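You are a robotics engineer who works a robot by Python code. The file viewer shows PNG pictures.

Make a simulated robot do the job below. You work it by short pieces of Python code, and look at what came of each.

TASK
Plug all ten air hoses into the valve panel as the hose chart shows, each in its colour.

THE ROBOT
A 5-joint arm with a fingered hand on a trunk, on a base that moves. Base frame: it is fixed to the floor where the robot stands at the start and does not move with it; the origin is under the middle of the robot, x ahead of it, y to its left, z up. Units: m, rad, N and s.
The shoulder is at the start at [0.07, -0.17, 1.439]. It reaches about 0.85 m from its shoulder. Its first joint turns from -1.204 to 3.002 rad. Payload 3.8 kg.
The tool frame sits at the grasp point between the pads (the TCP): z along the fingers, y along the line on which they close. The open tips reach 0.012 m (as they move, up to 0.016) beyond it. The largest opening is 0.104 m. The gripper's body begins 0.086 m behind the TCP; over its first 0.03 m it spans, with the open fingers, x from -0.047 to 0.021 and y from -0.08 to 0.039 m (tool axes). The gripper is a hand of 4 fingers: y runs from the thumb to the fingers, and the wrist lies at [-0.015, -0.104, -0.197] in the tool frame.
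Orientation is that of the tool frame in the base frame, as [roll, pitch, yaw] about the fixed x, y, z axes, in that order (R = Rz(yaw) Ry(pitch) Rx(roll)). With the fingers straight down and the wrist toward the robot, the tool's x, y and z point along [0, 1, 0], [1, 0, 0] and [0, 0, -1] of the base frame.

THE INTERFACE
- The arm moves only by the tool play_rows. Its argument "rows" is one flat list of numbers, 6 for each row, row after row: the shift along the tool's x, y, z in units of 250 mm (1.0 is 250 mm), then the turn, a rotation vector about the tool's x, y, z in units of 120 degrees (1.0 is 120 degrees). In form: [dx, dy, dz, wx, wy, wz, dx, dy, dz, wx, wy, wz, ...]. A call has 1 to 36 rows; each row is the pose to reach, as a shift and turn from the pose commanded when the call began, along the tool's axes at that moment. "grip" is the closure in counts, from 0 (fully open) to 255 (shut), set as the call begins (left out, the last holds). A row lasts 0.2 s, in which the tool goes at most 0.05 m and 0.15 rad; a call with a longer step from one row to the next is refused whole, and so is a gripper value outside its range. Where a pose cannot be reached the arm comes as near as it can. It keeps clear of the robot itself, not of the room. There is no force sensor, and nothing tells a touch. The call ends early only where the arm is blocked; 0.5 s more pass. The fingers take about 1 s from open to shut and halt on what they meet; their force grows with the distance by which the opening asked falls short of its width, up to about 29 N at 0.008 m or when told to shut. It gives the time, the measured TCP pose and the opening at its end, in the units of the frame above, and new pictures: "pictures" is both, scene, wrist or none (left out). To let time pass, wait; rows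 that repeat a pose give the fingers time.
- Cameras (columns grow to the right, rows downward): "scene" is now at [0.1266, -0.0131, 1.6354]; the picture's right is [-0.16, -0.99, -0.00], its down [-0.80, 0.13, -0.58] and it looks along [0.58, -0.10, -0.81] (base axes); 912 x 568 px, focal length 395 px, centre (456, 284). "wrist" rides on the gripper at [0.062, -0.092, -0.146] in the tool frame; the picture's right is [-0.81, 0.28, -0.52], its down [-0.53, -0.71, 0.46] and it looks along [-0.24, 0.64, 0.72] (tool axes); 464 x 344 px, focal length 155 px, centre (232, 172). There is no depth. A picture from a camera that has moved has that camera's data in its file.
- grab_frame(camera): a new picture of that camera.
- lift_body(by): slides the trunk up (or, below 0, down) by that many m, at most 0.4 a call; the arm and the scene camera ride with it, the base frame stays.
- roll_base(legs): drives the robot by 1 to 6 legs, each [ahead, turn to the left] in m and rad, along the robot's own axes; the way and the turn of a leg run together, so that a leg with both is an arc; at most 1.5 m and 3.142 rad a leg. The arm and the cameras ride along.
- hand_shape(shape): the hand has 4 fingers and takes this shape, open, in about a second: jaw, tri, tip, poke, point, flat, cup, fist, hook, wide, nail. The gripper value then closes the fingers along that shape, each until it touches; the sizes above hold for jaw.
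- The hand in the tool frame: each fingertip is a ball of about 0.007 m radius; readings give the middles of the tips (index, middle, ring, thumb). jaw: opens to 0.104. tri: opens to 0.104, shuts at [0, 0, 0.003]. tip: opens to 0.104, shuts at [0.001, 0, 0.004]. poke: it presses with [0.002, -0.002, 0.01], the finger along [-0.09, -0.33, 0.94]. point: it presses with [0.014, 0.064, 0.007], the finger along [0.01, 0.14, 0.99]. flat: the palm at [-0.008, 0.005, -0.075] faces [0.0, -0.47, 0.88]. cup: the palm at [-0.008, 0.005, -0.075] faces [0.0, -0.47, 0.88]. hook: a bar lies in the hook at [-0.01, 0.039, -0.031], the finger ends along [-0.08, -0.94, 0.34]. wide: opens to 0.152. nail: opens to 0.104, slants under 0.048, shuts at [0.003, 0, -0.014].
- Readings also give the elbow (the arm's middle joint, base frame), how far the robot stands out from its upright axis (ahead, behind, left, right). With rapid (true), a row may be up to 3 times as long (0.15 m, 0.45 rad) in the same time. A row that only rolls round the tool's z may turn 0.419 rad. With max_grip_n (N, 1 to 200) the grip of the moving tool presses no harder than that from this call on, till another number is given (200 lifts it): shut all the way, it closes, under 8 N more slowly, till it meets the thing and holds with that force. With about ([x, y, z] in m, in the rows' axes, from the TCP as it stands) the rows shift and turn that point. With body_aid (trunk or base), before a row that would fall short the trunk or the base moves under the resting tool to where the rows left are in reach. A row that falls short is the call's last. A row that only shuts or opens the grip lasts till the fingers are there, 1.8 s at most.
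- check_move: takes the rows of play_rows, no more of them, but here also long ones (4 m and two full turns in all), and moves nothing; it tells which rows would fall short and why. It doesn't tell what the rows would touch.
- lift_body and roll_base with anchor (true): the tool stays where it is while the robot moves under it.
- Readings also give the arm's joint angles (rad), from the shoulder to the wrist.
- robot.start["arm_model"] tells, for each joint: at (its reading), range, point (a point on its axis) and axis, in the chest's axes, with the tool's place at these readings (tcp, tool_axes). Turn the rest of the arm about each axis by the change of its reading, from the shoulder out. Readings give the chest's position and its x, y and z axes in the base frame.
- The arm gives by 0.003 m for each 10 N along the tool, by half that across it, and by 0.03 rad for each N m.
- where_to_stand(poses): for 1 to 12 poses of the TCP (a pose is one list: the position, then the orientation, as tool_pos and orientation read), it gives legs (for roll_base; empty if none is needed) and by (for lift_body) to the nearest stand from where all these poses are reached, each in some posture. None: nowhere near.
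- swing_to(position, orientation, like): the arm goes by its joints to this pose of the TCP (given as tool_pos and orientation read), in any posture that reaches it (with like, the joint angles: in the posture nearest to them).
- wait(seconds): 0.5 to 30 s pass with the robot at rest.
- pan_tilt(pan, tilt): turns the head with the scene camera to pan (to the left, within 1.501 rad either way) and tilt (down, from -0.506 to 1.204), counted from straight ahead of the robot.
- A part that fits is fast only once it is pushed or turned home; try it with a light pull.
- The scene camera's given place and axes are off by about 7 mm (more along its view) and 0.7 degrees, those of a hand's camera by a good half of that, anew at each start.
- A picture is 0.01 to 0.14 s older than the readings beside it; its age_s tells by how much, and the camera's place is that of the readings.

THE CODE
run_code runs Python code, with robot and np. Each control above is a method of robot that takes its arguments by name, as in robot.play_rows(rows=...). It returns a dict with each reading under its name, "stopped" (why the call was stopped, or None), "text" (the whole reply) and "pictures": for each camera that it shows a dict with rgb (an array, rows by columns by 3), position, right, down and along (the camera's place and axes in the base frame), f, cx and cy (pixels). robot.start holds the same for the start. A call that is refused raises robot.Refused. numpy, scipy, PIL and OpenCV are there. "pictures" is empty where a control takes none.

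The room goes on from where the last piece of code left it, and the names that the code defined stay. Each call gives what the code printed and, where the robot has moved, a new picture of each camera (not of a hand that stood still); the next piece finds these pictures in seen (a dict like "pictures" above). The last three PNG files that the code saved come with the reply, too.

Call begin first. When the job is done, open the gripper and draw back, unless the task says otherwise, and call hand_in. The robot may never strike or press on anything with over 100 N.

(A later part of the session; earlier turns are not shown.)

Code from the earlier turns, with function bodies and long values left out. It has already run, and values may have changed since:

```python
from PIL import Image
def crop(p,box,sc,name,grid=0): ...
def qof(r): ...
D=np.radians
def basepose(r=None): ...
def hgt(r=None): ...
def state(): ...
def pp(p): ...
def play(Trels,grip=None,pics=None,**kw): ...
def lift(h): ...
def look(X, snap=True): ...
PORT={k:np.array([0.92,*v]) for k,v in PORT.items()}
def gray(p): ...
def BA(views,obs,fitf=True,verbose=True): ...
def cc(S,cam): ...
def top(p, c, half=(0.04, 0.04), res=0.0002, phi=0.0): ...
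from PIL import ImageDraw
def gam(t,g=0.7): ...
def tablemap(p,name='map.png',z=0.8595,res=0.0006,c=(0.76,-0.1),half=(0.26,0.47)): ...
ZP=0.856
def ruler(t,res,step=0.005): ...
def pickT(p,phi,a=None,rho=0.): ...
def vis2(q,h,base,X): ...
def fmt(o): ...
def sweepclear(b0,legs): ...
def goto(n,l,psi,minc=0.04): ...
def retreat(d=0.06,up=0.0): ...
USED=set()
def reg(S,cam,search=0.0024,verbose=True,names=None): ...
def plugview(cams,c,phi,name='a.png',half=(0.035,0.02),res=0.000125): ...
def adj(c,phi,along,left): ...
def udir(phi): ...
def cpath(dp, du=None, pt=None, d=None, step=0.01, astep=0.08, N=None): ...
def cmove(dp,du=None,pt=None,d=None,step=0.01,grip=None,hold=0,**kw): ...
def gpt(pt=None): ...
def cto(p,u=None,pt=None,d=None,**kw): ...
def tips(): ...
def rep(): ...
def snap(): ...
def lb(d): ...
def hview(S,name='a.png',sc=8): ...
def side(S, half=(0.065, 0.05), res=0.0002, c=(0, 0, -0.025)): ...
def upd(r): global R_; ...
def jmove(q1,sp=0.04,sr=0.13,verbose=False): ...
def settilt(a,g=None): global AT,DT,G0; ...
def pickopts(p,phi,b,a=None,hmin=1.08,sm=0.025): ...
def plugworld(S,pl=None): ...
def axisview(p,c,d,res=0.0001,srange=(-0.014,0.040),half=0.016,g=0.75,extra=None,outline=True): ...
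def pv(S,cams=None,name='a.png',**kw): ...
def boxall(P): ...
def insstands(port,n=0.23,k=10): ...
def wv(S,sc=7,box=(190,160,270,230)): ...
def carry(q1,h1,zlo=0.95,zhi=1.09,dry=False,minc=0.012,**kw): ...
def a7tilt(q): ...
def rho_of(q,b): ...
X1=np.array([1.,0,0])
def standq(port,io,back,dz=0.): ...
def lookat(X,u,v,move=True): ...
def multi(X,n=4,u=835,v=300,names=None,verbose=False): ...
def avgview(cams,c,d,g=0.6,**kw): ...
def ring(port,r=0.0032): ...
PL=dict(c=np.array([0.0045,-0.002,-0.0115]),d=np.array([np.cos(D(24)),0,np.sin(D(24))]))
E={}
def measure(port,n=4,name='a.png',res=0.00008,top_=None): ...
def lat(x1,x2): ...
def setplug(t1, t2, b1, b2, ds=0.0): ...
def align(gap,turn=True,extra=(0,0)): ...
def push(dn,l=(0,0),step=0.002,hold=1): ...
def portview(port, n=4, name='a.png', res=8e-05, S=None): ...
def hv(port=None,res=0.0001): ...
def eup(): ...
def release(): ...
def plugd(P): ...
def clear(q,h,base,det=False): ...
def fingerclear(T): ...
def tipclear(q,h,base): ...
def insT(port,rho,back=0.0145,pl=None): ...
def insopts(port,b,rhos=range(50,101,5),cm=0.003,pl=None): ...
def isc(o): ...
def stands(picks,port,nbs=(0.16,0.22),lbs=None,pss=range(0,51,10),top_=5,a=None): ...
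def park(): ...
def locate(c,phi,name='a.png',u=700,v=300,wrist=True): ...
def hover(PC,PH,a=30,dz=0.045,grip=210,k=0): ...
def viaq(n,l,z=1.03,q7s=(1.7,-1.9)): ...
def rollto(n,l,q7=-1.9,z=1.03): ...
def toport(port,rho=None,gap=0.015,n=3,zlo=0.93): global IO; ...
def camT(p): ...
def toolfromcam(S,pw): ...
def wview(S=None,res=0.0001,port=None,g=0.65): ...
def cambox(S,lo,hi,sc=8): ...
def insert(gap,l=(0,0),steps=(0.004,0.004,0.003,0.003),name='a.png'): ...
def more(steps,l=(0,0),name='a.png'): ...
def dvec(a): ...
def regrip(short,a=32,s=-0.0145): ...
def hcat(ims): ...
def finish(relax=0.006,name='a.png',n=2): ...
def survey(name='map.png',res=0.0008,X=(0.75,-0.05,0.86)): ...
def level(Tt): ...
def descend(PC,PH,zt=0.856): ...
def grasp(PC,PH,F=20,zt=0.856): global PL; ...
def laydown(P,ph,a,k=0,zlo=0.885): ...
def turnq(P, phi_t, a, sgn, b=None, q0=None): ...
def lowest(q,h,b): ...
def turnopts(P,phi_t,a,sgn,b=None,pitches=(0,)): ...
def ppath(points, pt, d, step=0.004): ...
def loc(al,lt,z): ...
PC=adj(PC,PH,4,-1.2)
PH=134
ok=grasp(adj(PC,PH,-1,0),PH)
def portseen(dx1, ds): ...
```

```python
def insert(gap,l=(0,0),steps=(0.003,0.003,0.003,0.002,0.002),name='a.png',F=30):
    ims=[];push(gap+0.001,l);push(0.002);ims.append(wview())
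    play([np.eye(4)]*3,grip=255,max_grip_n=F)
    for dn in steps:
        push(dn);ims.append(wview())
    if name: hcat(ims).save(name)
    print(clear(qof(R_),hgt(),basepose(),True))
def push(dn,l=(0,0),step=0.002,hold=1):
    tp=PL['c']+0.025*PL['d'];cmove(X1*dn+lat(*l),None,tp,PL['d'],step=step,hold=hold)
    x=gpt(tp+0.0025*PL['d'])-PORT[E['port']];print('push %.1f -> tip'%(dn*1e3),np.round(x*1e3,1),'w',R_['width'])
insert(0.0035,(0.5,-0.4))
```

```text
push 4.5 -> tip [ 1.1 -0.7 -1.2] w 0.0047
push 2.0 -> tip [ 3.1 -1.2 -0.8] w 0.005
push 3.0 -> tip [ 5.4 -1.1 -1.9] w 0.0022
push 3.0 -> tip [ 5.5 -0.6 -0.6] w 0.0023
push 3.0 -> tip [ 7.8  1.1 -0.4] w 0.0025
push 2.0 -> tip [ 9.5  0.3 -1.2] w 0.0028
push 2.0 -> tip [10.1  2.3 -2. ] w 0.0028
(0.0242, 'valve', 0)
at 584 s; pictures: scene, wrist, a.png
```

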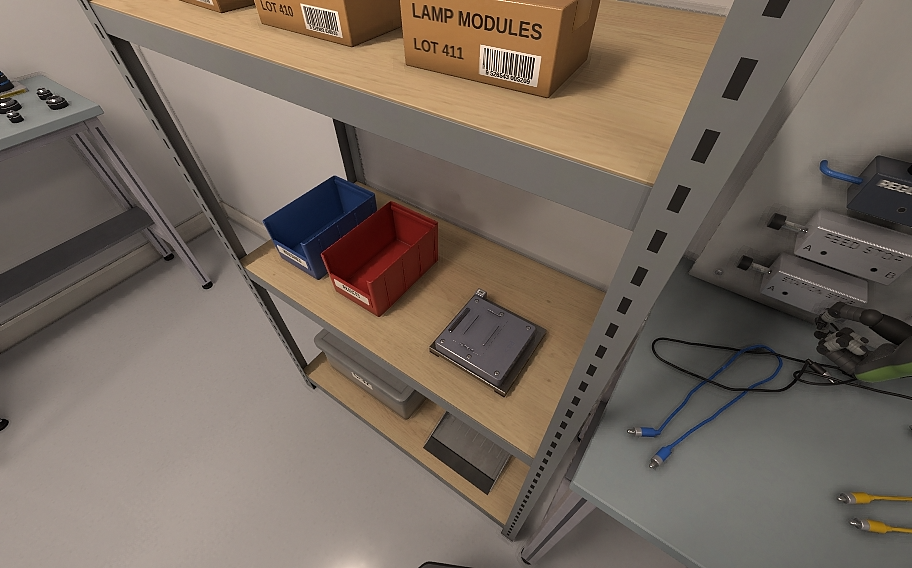

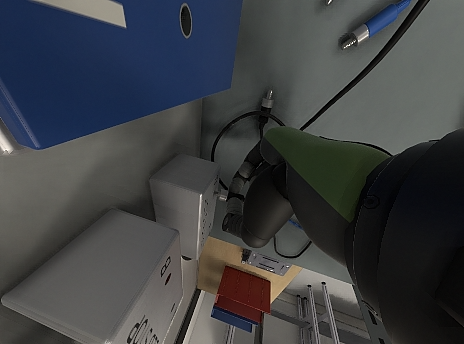

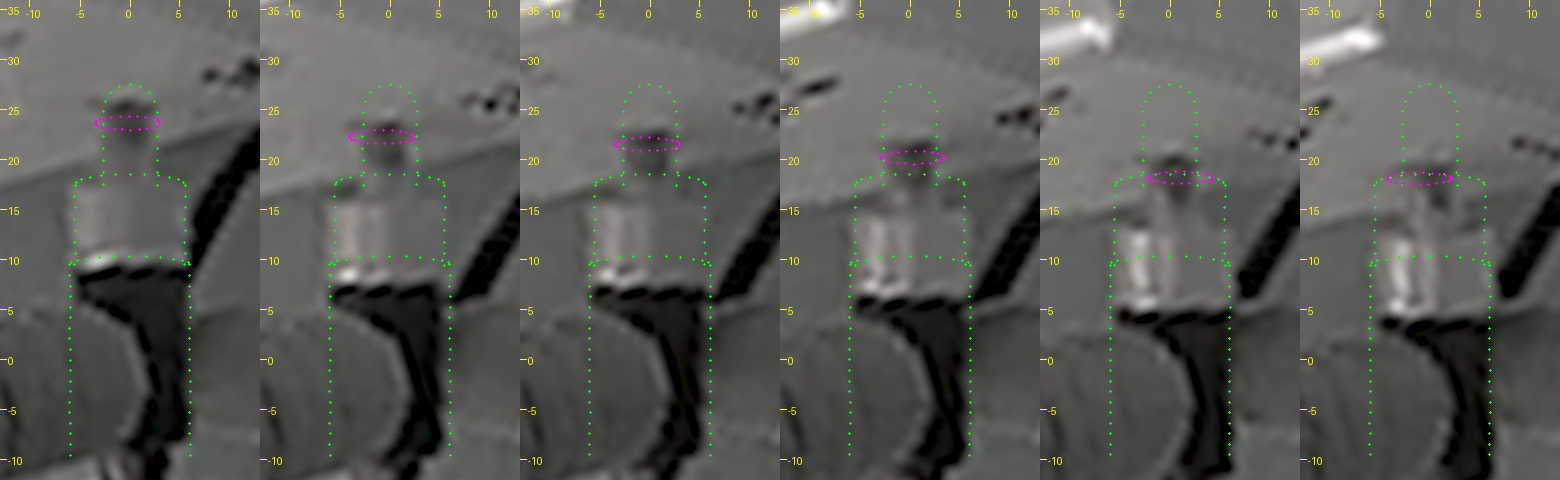

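```python
push(-0.004);portview('SB',3);print(E['e1'],E['e2']);rep()
```

```text
push -4.0 -> tip [ 9.9  0.6 -1. ] w 0.0016
[ 0.     -0.7049 -0.7093] [ 0.     -0.8822  0.4708]
G [0.8961 0.1389 0.9259] phi 2.6 pitch -0.0 ytilt -76.0 h 1.184 w 0.0015 tips [ 0.0034  0.0088 -0.013  -0.0011 -0.011  -0.0152] tipz [0.916  0.9351]
at 588 s; pictures: scene, wrist, a.png
```

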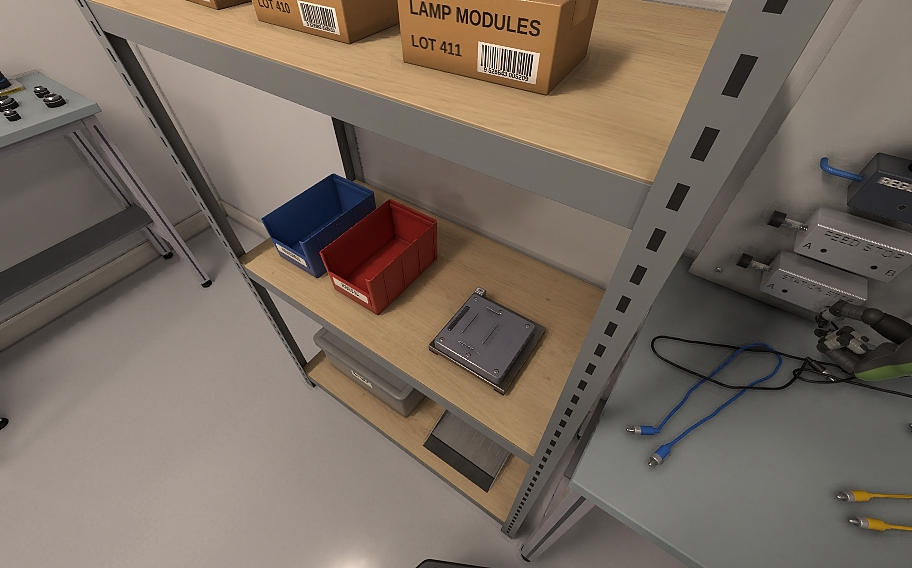

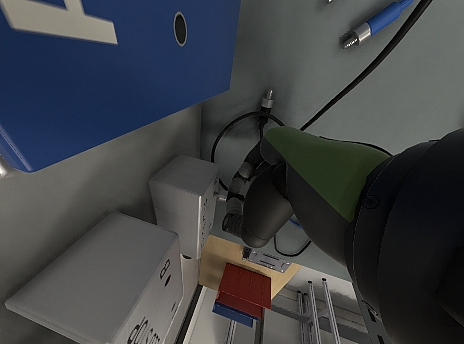

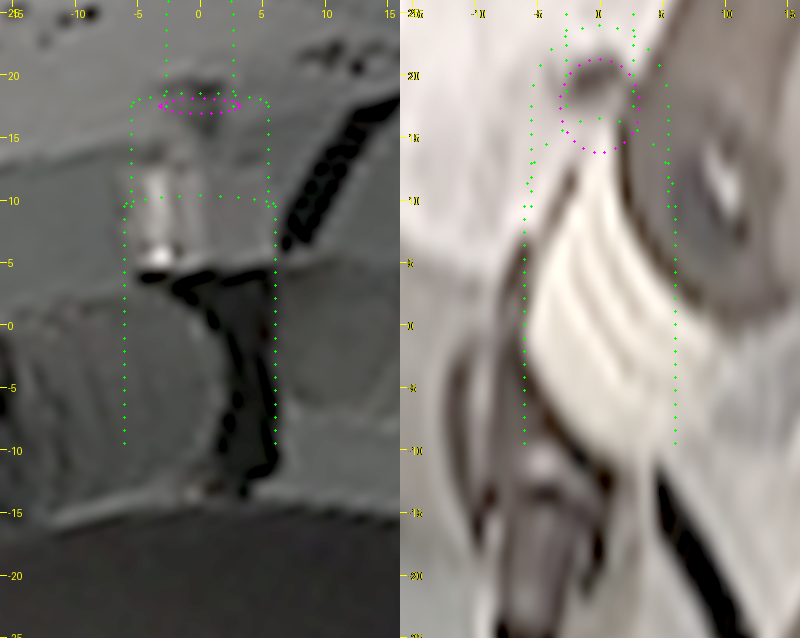

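```python
play([np.eye(4)]*2,grip=255,max_grip_n=18)
push(-0.001,(0,4.2));ims=[hv()]
for dn in(0.002,0.002):
    push(dn);ims.append(hv())
ims.append(portview('SB',2,None,res=0.000116));hcat(ims).save('a.png')
```

```text
push -1.0 -> tip [ 9.9 -1.6 -0.6] w 0.0015
push 2.0 -> tip [10.5 -3.5  1.4] w 0.0016
push 2.0 -> tip [11.5 -2.3  0.5] w 0.0022
at 593 s; pictures: scene, wrist, a.png
```

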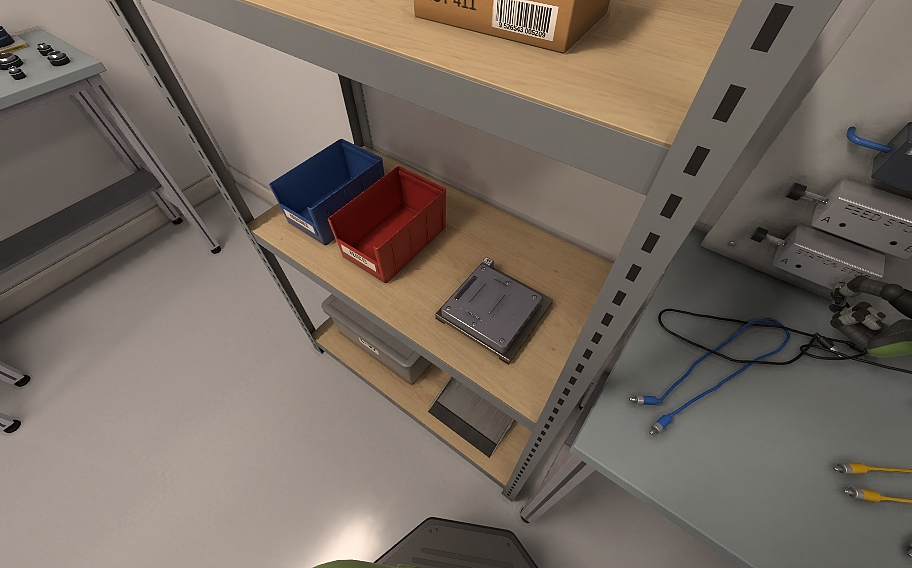

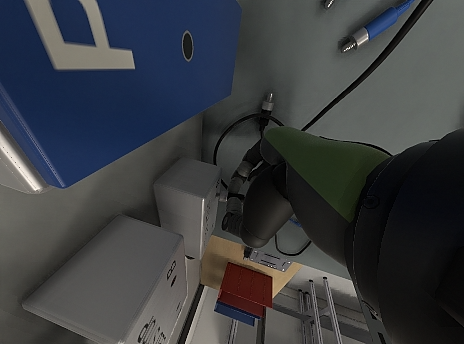

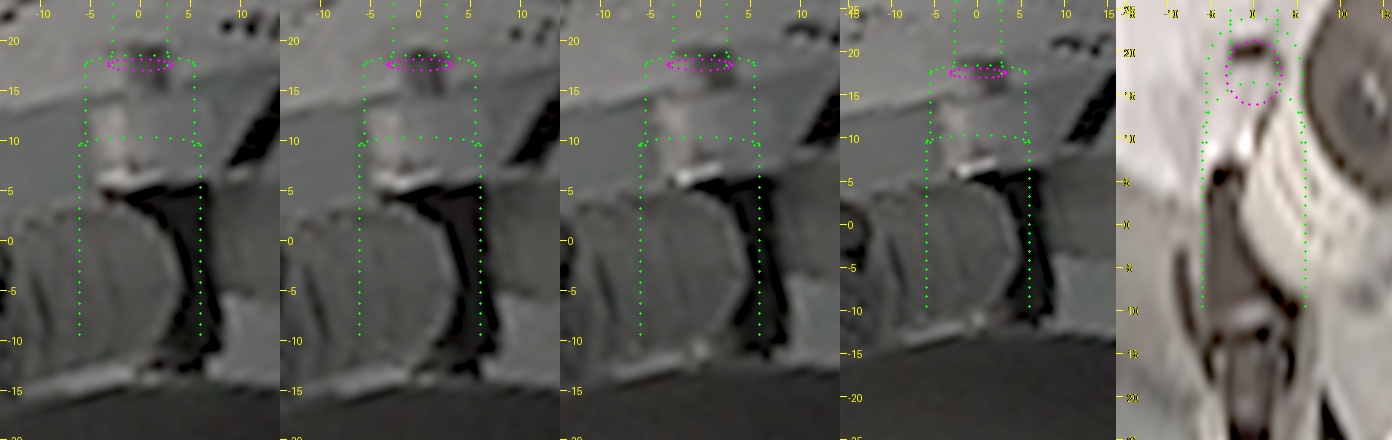

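```python
def wiggle(dn,l=(0,0),r=0.0013,turns=1.5,N=14):
    tp=PL['c'];p0=gpt(tp);L=lat(*l);pts=[]
    for i in range(1,N+1):
        t=i/N;rr=r*min(1,4*t,4*(1-t));a=2*np.pi*turns*t
        pts.append(p0+L*min(1,3*t)+X1*dn*t+rr*np.array([0,np.cos(a),np.sin(a)]))
    rel,qs=ppath(pts,tp,PL['d'],step=0.01);play(rel+[rel[-1]])
    x=gpt(tp+0.0275*PL['d'])-PORT[E['port']];print('wiggle %.1f -> tip'%(dn*1e3),np.round(x*1e3,1),'w',R_['width'])
push(0,(-3,0.3));ims=[hv()]
wiggle(0.003);ims.append(hv());wiggle(0.002);ims.append(hv())
ims.append(portview('SB',2,None,res=0.000116));hcat(ims).save('a.png')
```

```text
push 0.0 -> tip [11.7 -3.3  2. ] w 0.0022
wiggle 3.0 -> tip [13.4 -2.9  0.7] w 0.0026
wiggle 2.0 -> tip [15.4 -3.   1.1] w 0.0025
at 602 s; pictures: scene, wrist, a.png
```

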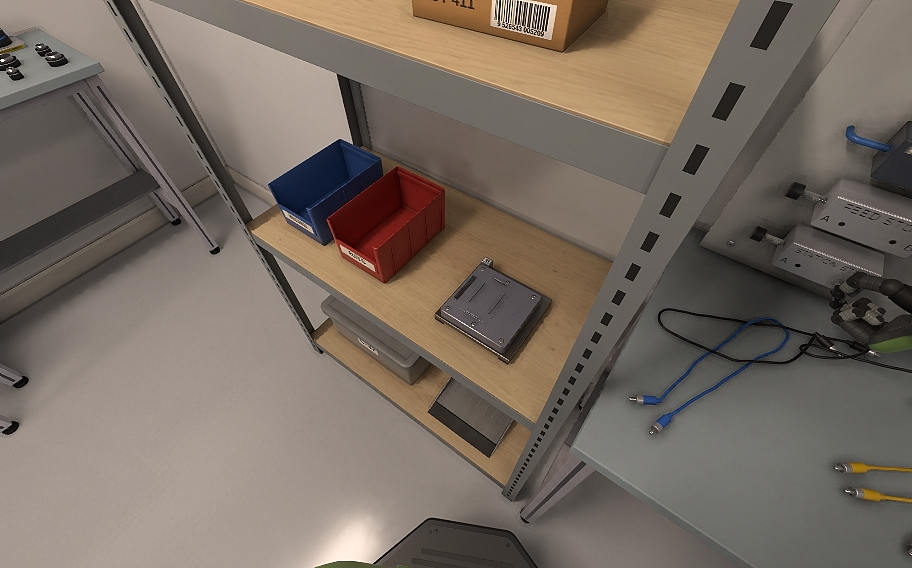

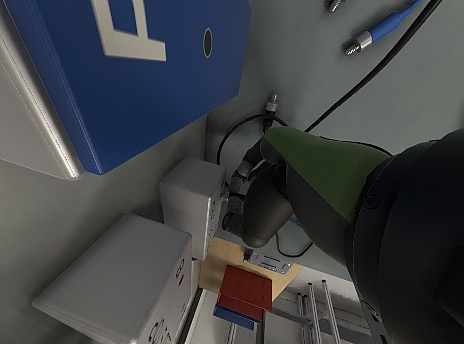

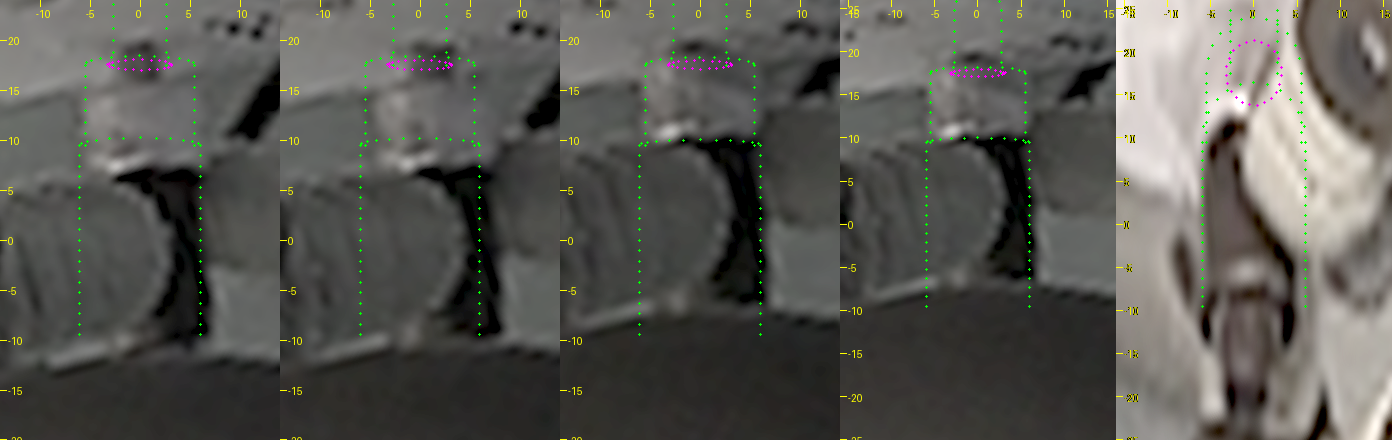

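```python
wiggle(0.002,(-0.5,0.3));ims=[hv()];wiggle(0.0015);ims.append(hv())
ims.append(portview('SB',2,None,res=0.000116));hcat(ims).save('a.png');print(clear(qof(R_),hgt(),basepose(),True))
```

```text
wiggle 2.0 -> tip [17.9 -1.7  2.3] w 0.0025
wiggle 1.5 -> tip [17.6 -2.6  2.7] w 0.003
(0.0208, 'valve', 0)
at 610 s; pictures: scene, wrist, a.png
```

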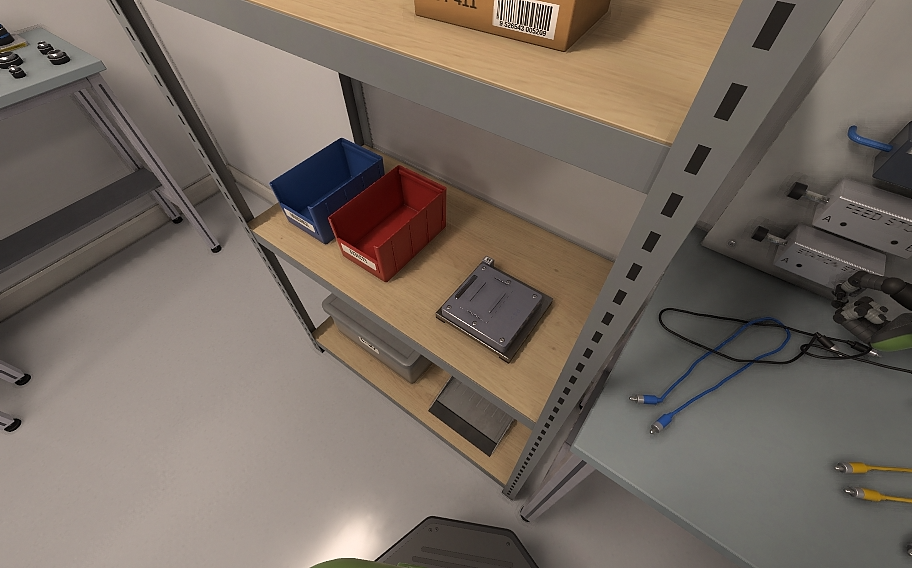

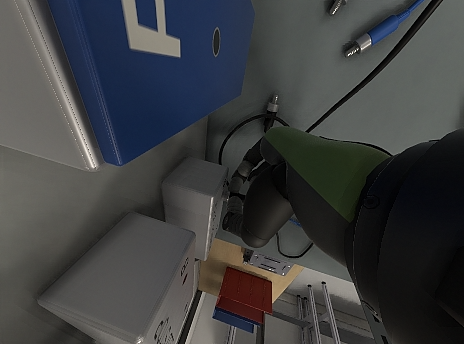

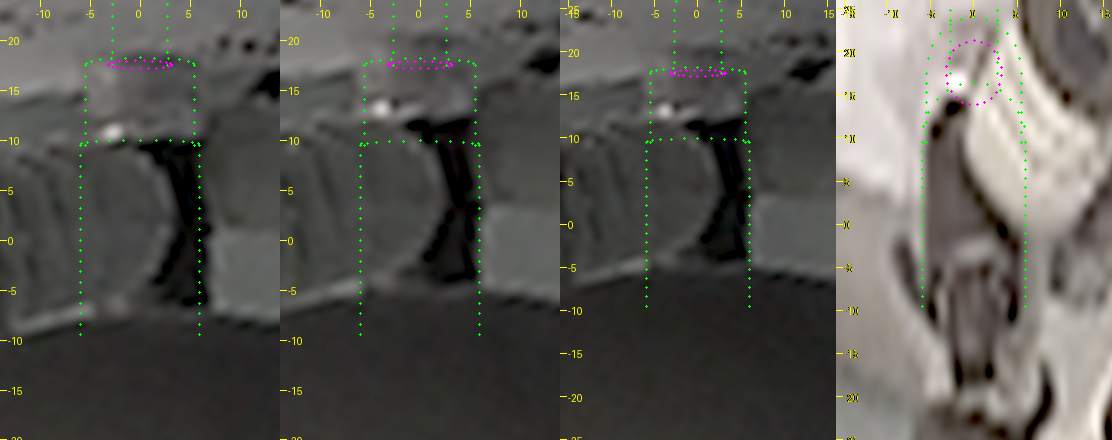

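```python
def finish(relax=0.006,pull=0.004,name='a.png',n=2):
    port=E['port'];push(-relax);play([np.eye(4)]*2,grip=255,max_grip_n=13);push(-pull);push(-0.001);i0=hv();push(pull*0.7)
    release();USED.add(port);a=portview(port,n,None,res=0.000116);hcat([i0,a]).save(name)
finish(0.007)
cmove([-0.01,0,0.02]);lift(1.40);S,ps=survey(X=(0.75,0.05,0.86))
```

```text
push -7.0 -> tip [16.7 -2.8  4.3] w 0.0019
push -4.0 -> tip [15.2 -2.7  3.8] w 0.0016
push -1.0 -> tip [15.1 -3.4  5.1] w 0.0015
push 2.8 -> tip [15.4 -3.   4.9] w 0.0013
at 625 s; pictures: scene, wrist, a.png, map.png
```

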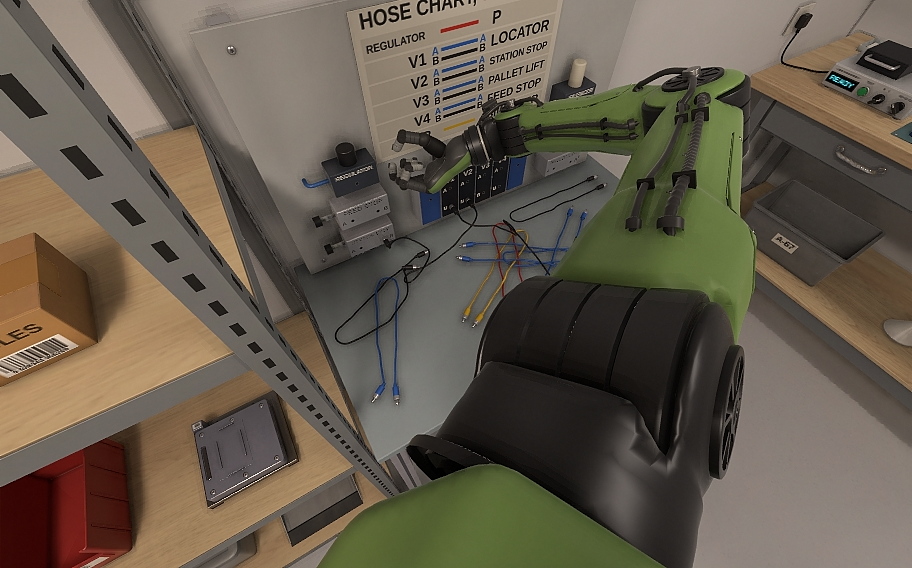

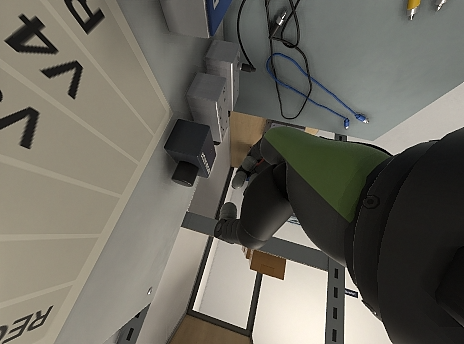

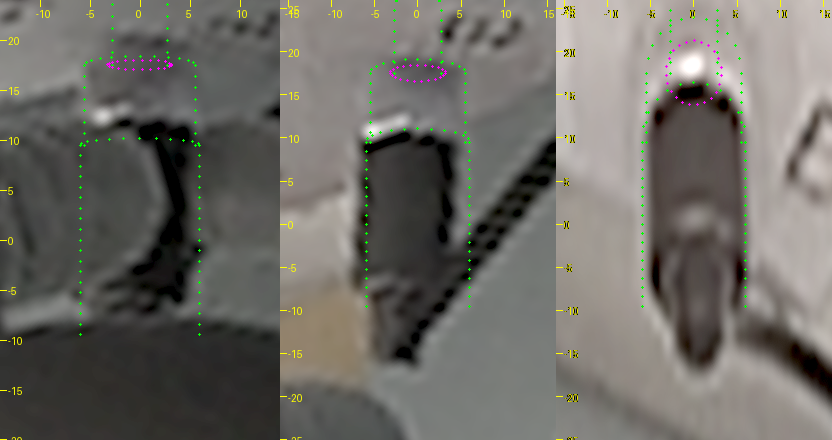

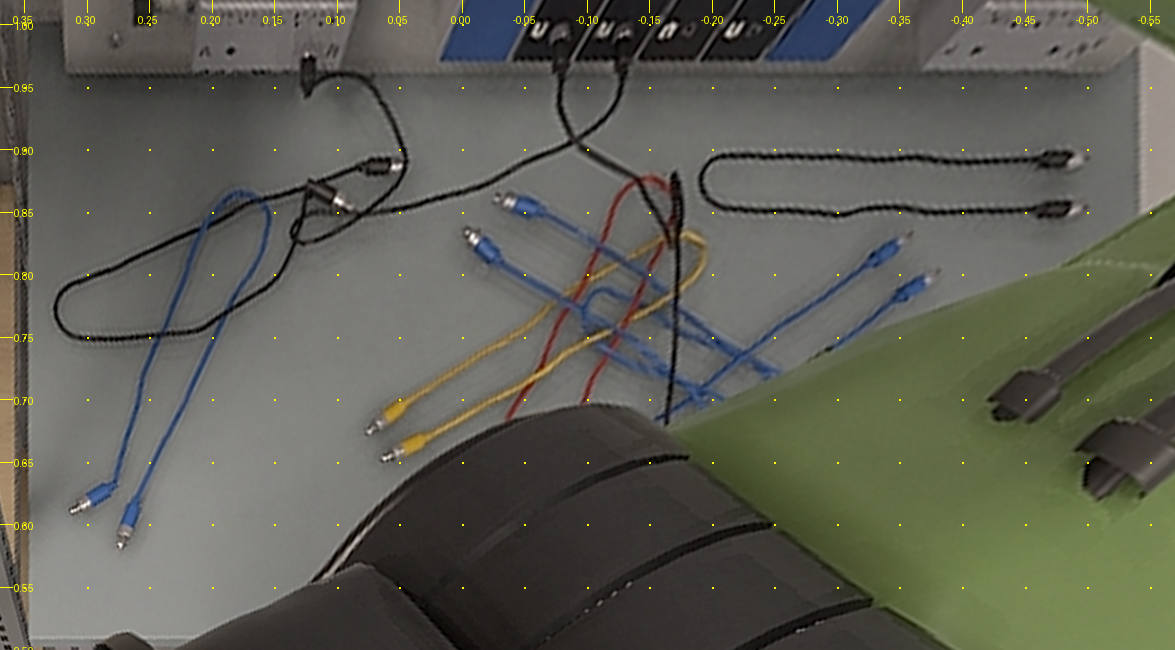

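```python
def zoomtop(c,half=(0.08,0.12),res=0.0002,n=3,name='a.png',u=835,v=330,z=ZP):
    X=np.array([c[0],c[1],z]);ims=[]
    for du,dv in[(0,0),(-7.3,-11.4),(-15.6,9.7),(-22.5,16.2)][:n]:
        r=lookat(X,u+du,v+dv);p=reg(dict(scene=pp(r['pictures']['scene'])),'scene',verbose=False,search=0.0016);ims.append(top(p,X,half,res).astype(float))
    im=Image.fromarray(gam(np.mean(ims,0),0.7));d=ImageDraw.Draw(im)
    for a in np.arange(np.ceil((c[0]-half[0])*50)/50,c[0]+half[0],0.02):
        y=(c[0]+half[0]-a)/res;d.text((2,y-5),'%.2f'%a,fill=(255,255,0))
        for b_ in np.arange(np.ceil((c[1]-half[1])*50)/50,c[1]+half[1],0.02):
            x=(c[1]+half[1]-b_)/res;d.ellipse([x-1,y-1,x+1,y+1],fill=(255,255,0));d.text((x-12,2),'%.2f'%b_,fill=(255,255,0))
    im.save(name)
lift(1.3);zoomtop((0.85,0.12),u=760)
S=snap();crop(gam(S['wrist']['rgb'],.7),(200,0,400,140),6,'b.png');
```

```text
at 631 s; pictures: scene, wrist, a.png, b.png
```

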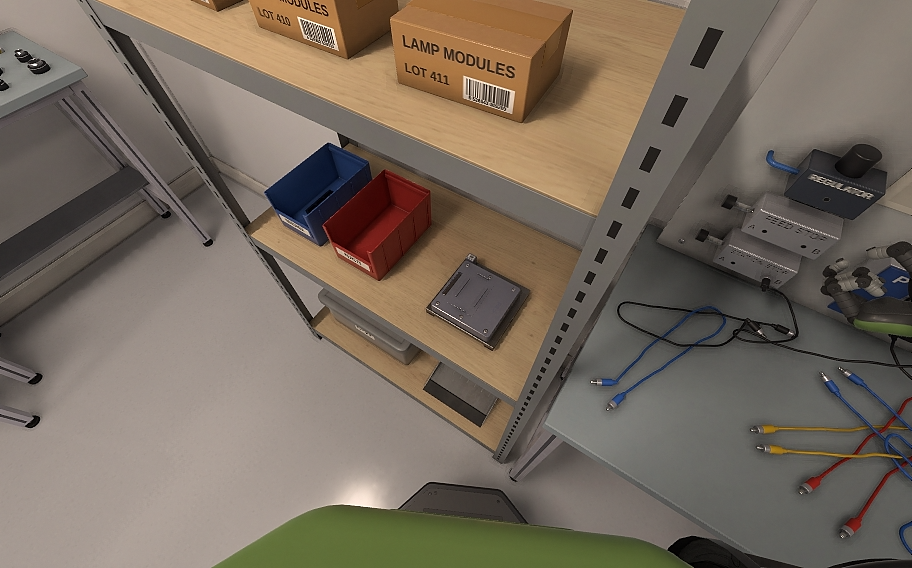

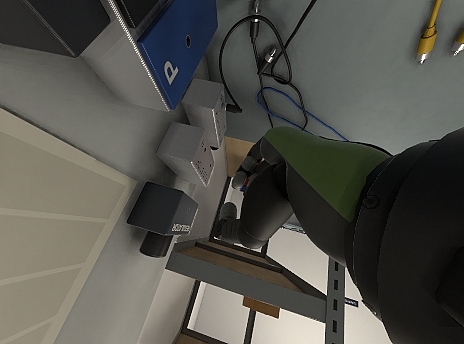

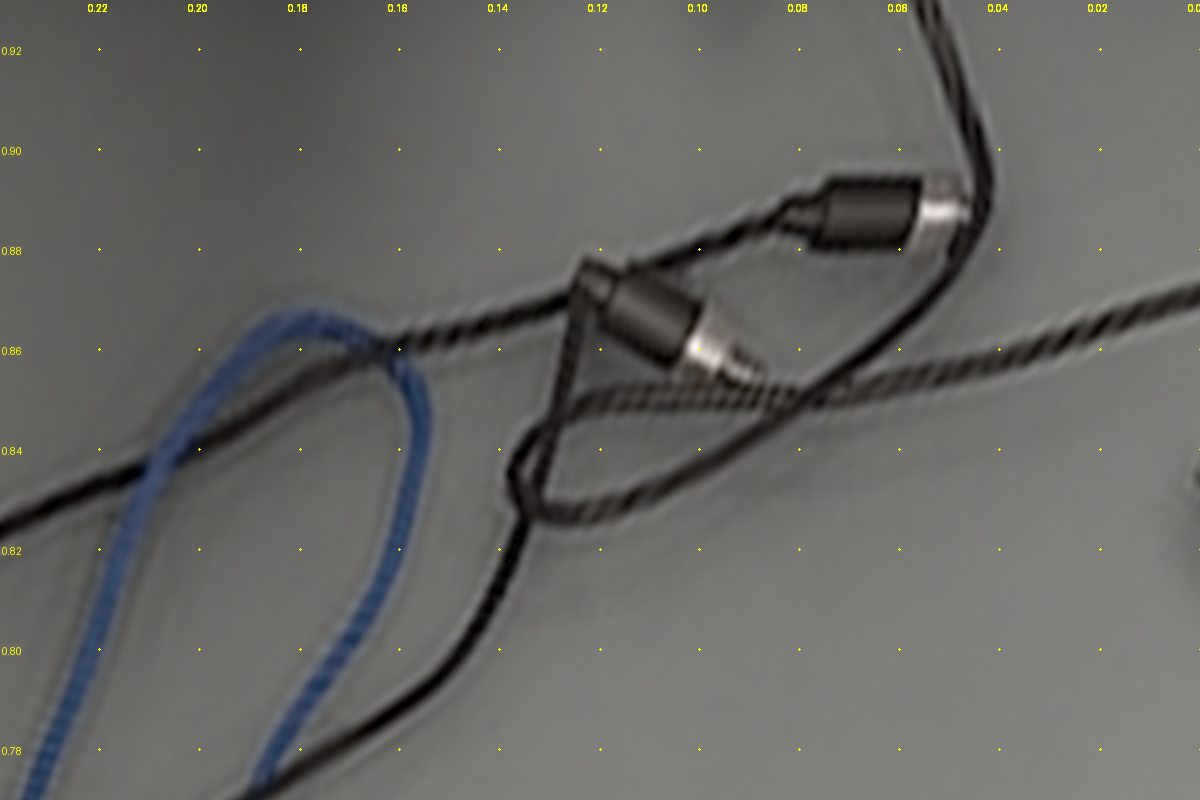

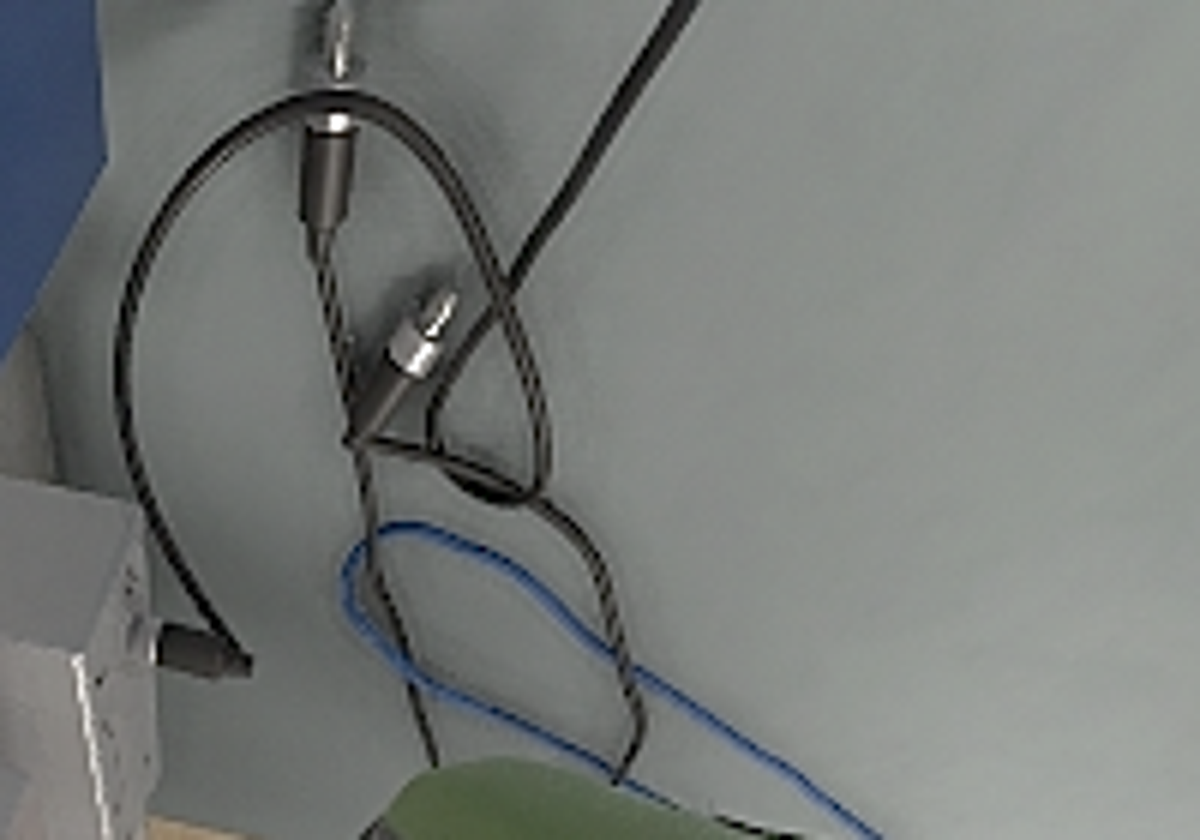

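```python
b=basepose()
for a in(0,10,20):
    for ph in(80,95,110,125):
        print(a,ph,[fmt(x) for x in pickopts(np.array([0.752,0.275,0.856]),D(ph),b,D(a),sm=0.02)])
zoomtop((0.76,0.25),half=(0.08,0.1),res=0.00025,n=2,u=700)
```

```text
0 80 []
0 95 ['q=[-0.06  0.29  1.68 -1.04  0.5 ] h=1.379 c=0.044 m=0.695 s=0.021']
0 110 []
0 125 ['q=[-0.85  2.34  2.14 -0.46  2.24] h=1.157 c=0.049 m=0.225 s=0.084']
10 80 ['q=[-0.09  0.34  1.84 -1.16  0.85] h=1.335 c=0.043 m=0.673 s=0.026']
10 95 ['q=[-1.05  2.48  2.16 -0.76  2.91] h=1.196 c=0.048 m=0.082 s=0.056']
10 110 ['q=[-0.86  2.29  2.15 -0.51  2.51] h=1.157 c=0.048 m=0.274 s=0.08']
10 125 ['q=[-0.77  2.2   2.08 -0.24  2.22] h=1.141 c=0.048 m=0.364 s=0.098']
20 80 []
20 95 ['q=[-0.83  2.22  2.21 -0.61  2.74] h=1.146 c=0.042 m=0.26 s=0.072']
20 110 ['q=[-0.75  2.11  2.12 -0.33  2.44] h=1.137 c=0.042 m=0.392 s=0.09']
20 125 ['q=[-0.71  2.09  2.01 -0.03  2.24] h=1.125 c=0.042 m=0.438 s=0.101']
at 633 s; pictures: scene, wrist, a.png
```

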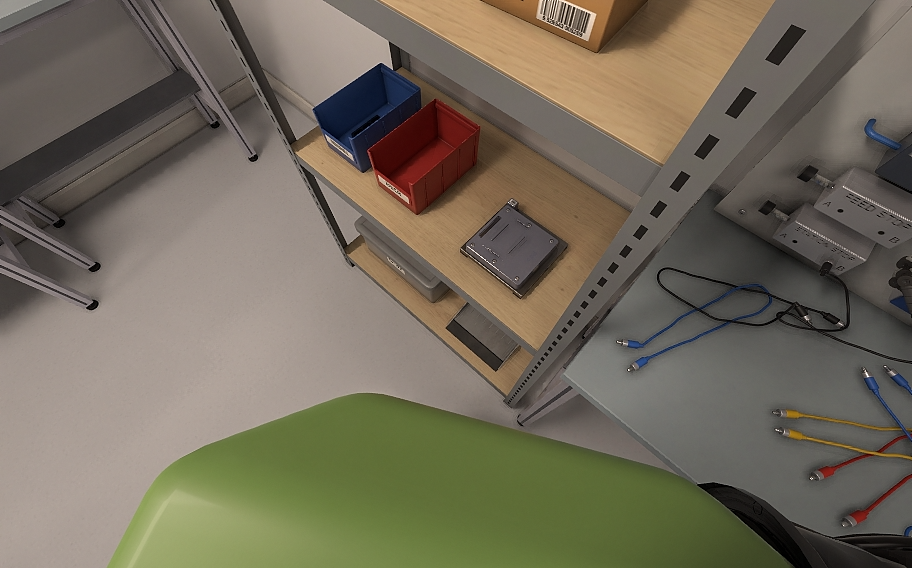

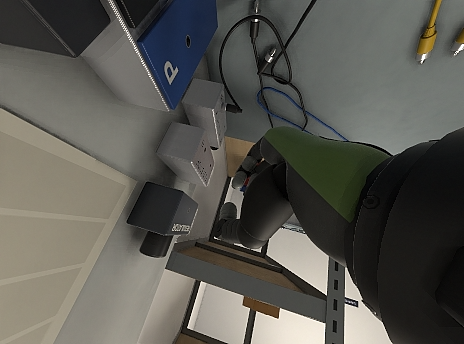

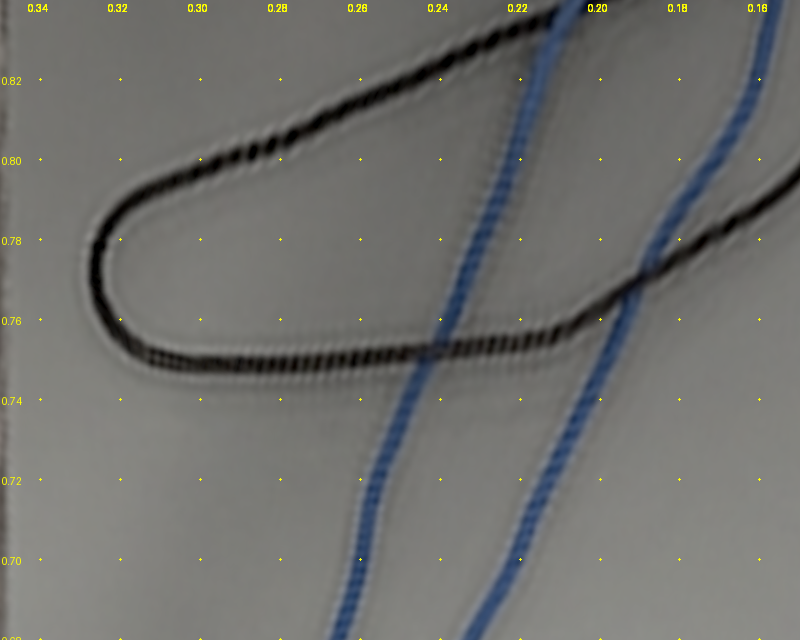

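```python
PC=np.array([0.752,0.285,ZP]);PH=95
lift(1.36);rollto(0.70,0.2,q7=1.7,z=1.03)
hover(PC,PH,20)
descend(PC,PH,0.8545);i0=wv(snap(),5)
play([np.eye(4)],grip=255,max_grip_n=5);rep();i1=wv(snap(),5)
lb(0.01);lb(0.02);rep();i2=wv(snap(),5)
hcat([i0,i1,i2]).save('a.png');look([0.76,0.2,0.86])
```

```text
via [-1.05  2.1   2.   -0.1   0.  ] h 1.42 [0.7118 0.2022 1.03  ] tilt 26
q=[-0.83  2.28  2.22 -0.62  2.8 ] h=1.142 c=0.044 m=0.205 s=0.072
G [0.7529 0.2837 0.8559] phi 95.1 pitch 0.3 ytilt 0.2 h 1.139 w 0.0226 tips [ 0.0037  0.0176 -0.015   0.0028 -0.0173 -0.0169] tipz [0.8569 0.8583]
G [0.7526 0.2846 0.8561] phi 95.1 pitch 0.2 ytilt 0.2 h 1.139 w 0.0157 tips [ 0.0026  0.0132 -0.0163  0.0046 -0.0119 -0.017 ] tipz [0.8579 0.8592]
G [0.7523 0.2828 0.8837] phi 95.2 pitch 0.2 ytilt 0.1 h 1.167 w 0.0001 tips [ 0.0042  0.0047 -0.0129  0.0023 -0.0059 -0.0152] tipz [0.8829 0.8844]
at 657 s; pictures: scene, wrist, a.png
```

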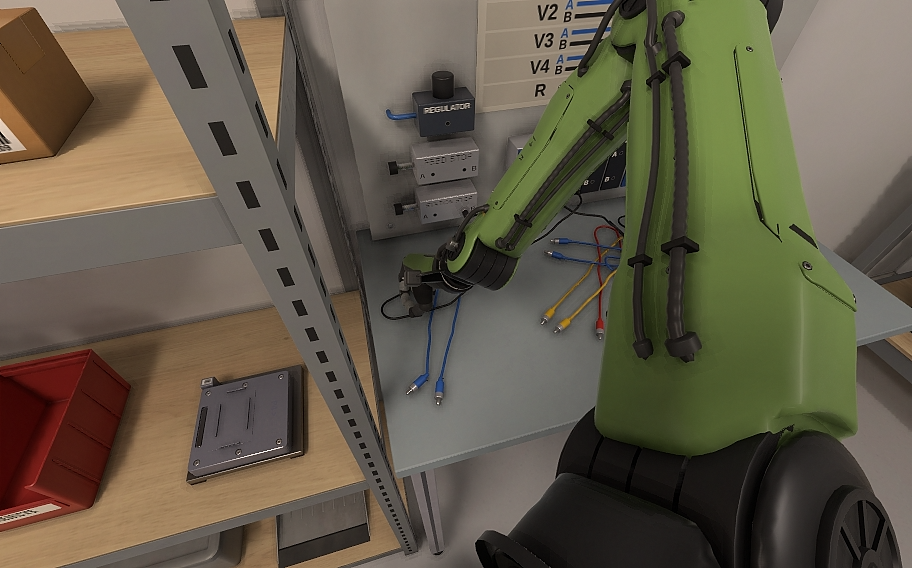

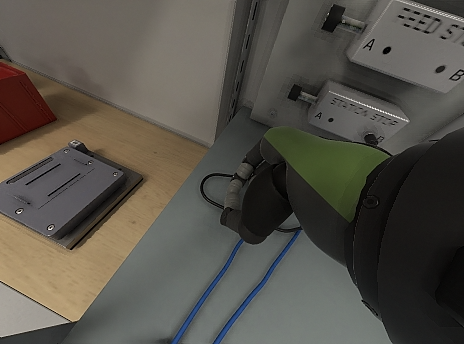

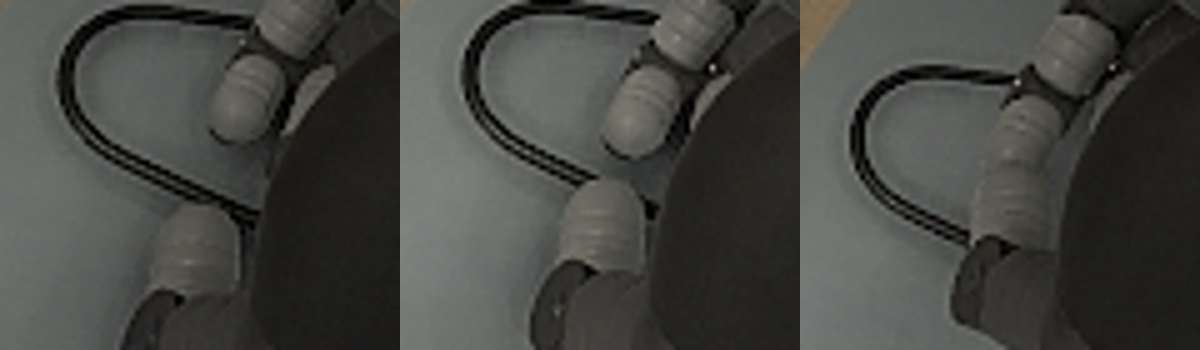

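```python
import inspect
rep()
```

```text
ray (p, u, v)
proj (p, X)
tri (obs)
onz (p, u, v, z)
crop (p, box, sc, name, grid=0)
s0a (x, y)
s0b (x, y)
s1a (x, y)
rod (a, t)
fk (q5, pts=False)
Tof (r)
Cof (r)
qof (r)
Rz (t)
toP (X)
toB (X)
fkJ (q5)
rv (R)
baseT (n, l, psi, h=0.0)
ik6 (Tt, base, q, h, it=40)
ikall (Tt, base, hmin=1.0, hmax=1.48)
handR (phi, a, rho=0.0, pitch=0.0)
mkT (R, p)
boxd (P, lo, hi)
spheres (q, h, base)
clear (q, h, base, det=False)
marg (q)
smin (q)
lb (d)
vis (q, h, base, X)
upd (r)
basepose (r=None)
tool (r=None)
hgt (r=None)
wrap (a)
state ()
pp (p)
rowsfrom (Trel_list)
play (Trels, grip=None, pics=None, **kw)
jpath (q0, q1, sp=0.04, sr=0.13)
jmove (q1, sp=0.04, sr=0.13, verbose=False)
lift (h)
tipclear (q, h, base)
planmove (q1, h1, q0=None, h0=None, base=None)
runplan (pl, **kw)
look (X, snap=True)
snap ()
ik5 (p, u, q, h, base, ptool=array([0., 0., 0.]), dtool=None)
go (q, h, minc=0.015, prefer=None, **kw)
toolik (a, rho, l, z, n, neg=True)
ortho (p, c, half=(0.012, 0.012), res=0.00025, n=None)
gray (p)
findport (p, name, X, search=0.003, step=0.0005, G=None)
corr (p, c, extra=None)
detect (views, search, names, step=0.0005, thr=0.6)
BA (views, obs, fitf=True, verbose=True)
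cc (S, cam)
top (p, c, half=(0.04, 0.04), res=0.0002, phi=0.0)
gam (t, g=0.7)
tablemap (p, name='map.png', z=0.8595, res=0.0006, c=(0.76, -0.1), half=(0.26, 0.47))
ruler (t, res, step=0.005)
pickT (p, phi, a=None, rho=0.0)
insT (port, rho, back=0.0145, pl=None)
vis2 (q, h, base, X)
insopts (port, b, rhos=range(50, 101, 5), cm=0.003, pl=None)
pickopts (p, phi, b, a=None, hmin=1.08, sm=0.025)
fmt (o)
stands (picks, port, nbs=(0.16, 0.22), lbs=None, pss=range(0, 51, 10), top_=5, a=None)
sweepclear (b0, legs)
goto (n, l, psi, minc=0.04)
retreat (d=0.06, up=0.0)
reg (S, cam, search=0.0024, verbose=True, names=None)
plugview (cams, c, phi, name='a.png', half=(0.035, 0.02), res=0.000125)
adj (c, phi, along, left)
udir (phi)
cpath (dp, du=None, pt=None, d=None, step=0.01, astep=0.08, N=None)
cmove (dp, du=None, pt=None, d=None, step=0.01, grip=None, hold=0, **kw)
gpt (pt=None)
cto (p, u=None, pt=None, d=None, **kw)
tips ()
rep ()
_snap ()
hview (S, name='a.png', sc=8)
side (S, half=(0.065, 0.05), res=0.0002, c=(0, 0, -0.025))
descend (PC, PH, zt=0.856)
settilt (a, g=None)
plugworld (S, pl=None)
axisview (p, c, d, res=0.0001, srange=(-0.014, 0.04), half=0.016, g=0.75, extra=None, outline=True)
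pv (S, cams=None, name='a.png', **kw)
boxall (P)
insstands (port, n=0.23, k=10)
wv (S, sc=7, box=(190, 160, 270, 230))
carry (q1, h1, zlo=0.95, zhi=1.09, dry=False, minc=0.012, **kw)
a7tilt (q)
rho_of (q, b)
standq (port, io, back, dz=0.0)
lookat (X, u, v, move=True)
multi (X, n=4, u=835, v=300, names=None, verbose=False)
avgview (cams, c, d, g=0.6, **kw)
toolfromcam (S, pw)
ring (port, r=0.0032)
measure (port, n=4, name='a.png', res=8e-05, top_=None)
lat (x1, x2)
setplug (t1, t2, b1, b2, ds=0.0)
align (gap, turn=True, extra=(0, 0))
wview (S=None, res=0.0001, port=None, g=0.65)
push (dn, l=(0, 0), step=0.002, hold=1)
portview (port, n=4, name='a.png', res=8e-05, S=None)
hv (port=None, res=0.0001)
eup ()
release ()
plugd (P)
fingerclear (T)
isc (o)
park ()
locate (c, phi, name='a.png', u=700, v=300, wrist=True)
hover (PC, PH, a=30, dz=0.045, grip=210, k=0)
viaq (n, l, z=1.03, q7s=(1.7, -1.9))
rollto (n, l, q7=-1.9, z=1.03)
toport (port, rho=None, gap=0.015, n=3, zlo=0.93)
camT (p)
cambox (S, lo, hi, sc=8)
insert (gap, l=(0, 0), steps=(0.003, 0.003, 0.003, 0.002, 0.002), name='a.png', F=30)
more (steps, l=(0, 0), name='a.png')
dvec (a)
regrip (short, a=32, s=-0.0145)
hcat (ims)
finish (relax=0.006, pull=0.004, name='a.png', n=2)
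survey (name='map.png', res=0.0008, X=(0.75, -0.05, 0.86))
level (Tt)
laydown (P, ph, a, k=0, zlo=0.885)
turnq (P, phi_t, a, sgn, b=None, q0=None)
lowest (q, h, b)
turnopts (P, phi_t, a, sgn, b=None, pitches=(0,))
ppath (points, pt, d, step=0.004)
loc (al, lt, z)
portseen (dx1, ds)
wiggle (dn, l=(0, 0), r=0.0013, turns=1.5, N=14)
zoomtop (c, half=(0.08, 0.12), res=0.0002, n=3, name='a.png', u=835, v=330, z=0.856)
G [0.7521 0.2831 0.8841] phi 95.2 pitch 0.2 ytilt 0.1 h 1.167 w 0.0001 tips [ 0.0042  0.0047 -0.0129  0.0023 -0.0059 -0.0152] tipz [0.8833 0.8848]
at 657 s; pictures: none, as the robot has not moved
```

```python
play([np.eye(4)],grip=207);lift(1.40);state()
S,ps=survey(X=(0.75,0.12,0.86),res=0.0007)
```

```text
t=662 base n 0.205 l 0.315 psi 27.7 h 1.401 q [-0.827  2.258  2.217 -0.614  2.78 ] tcp [0.7558 0.2841 1.1015] w 0.0199 out [0.529, 0.272, 0.309, 0.512]
at 663 s; pictures: scene, wrist, map.png
```

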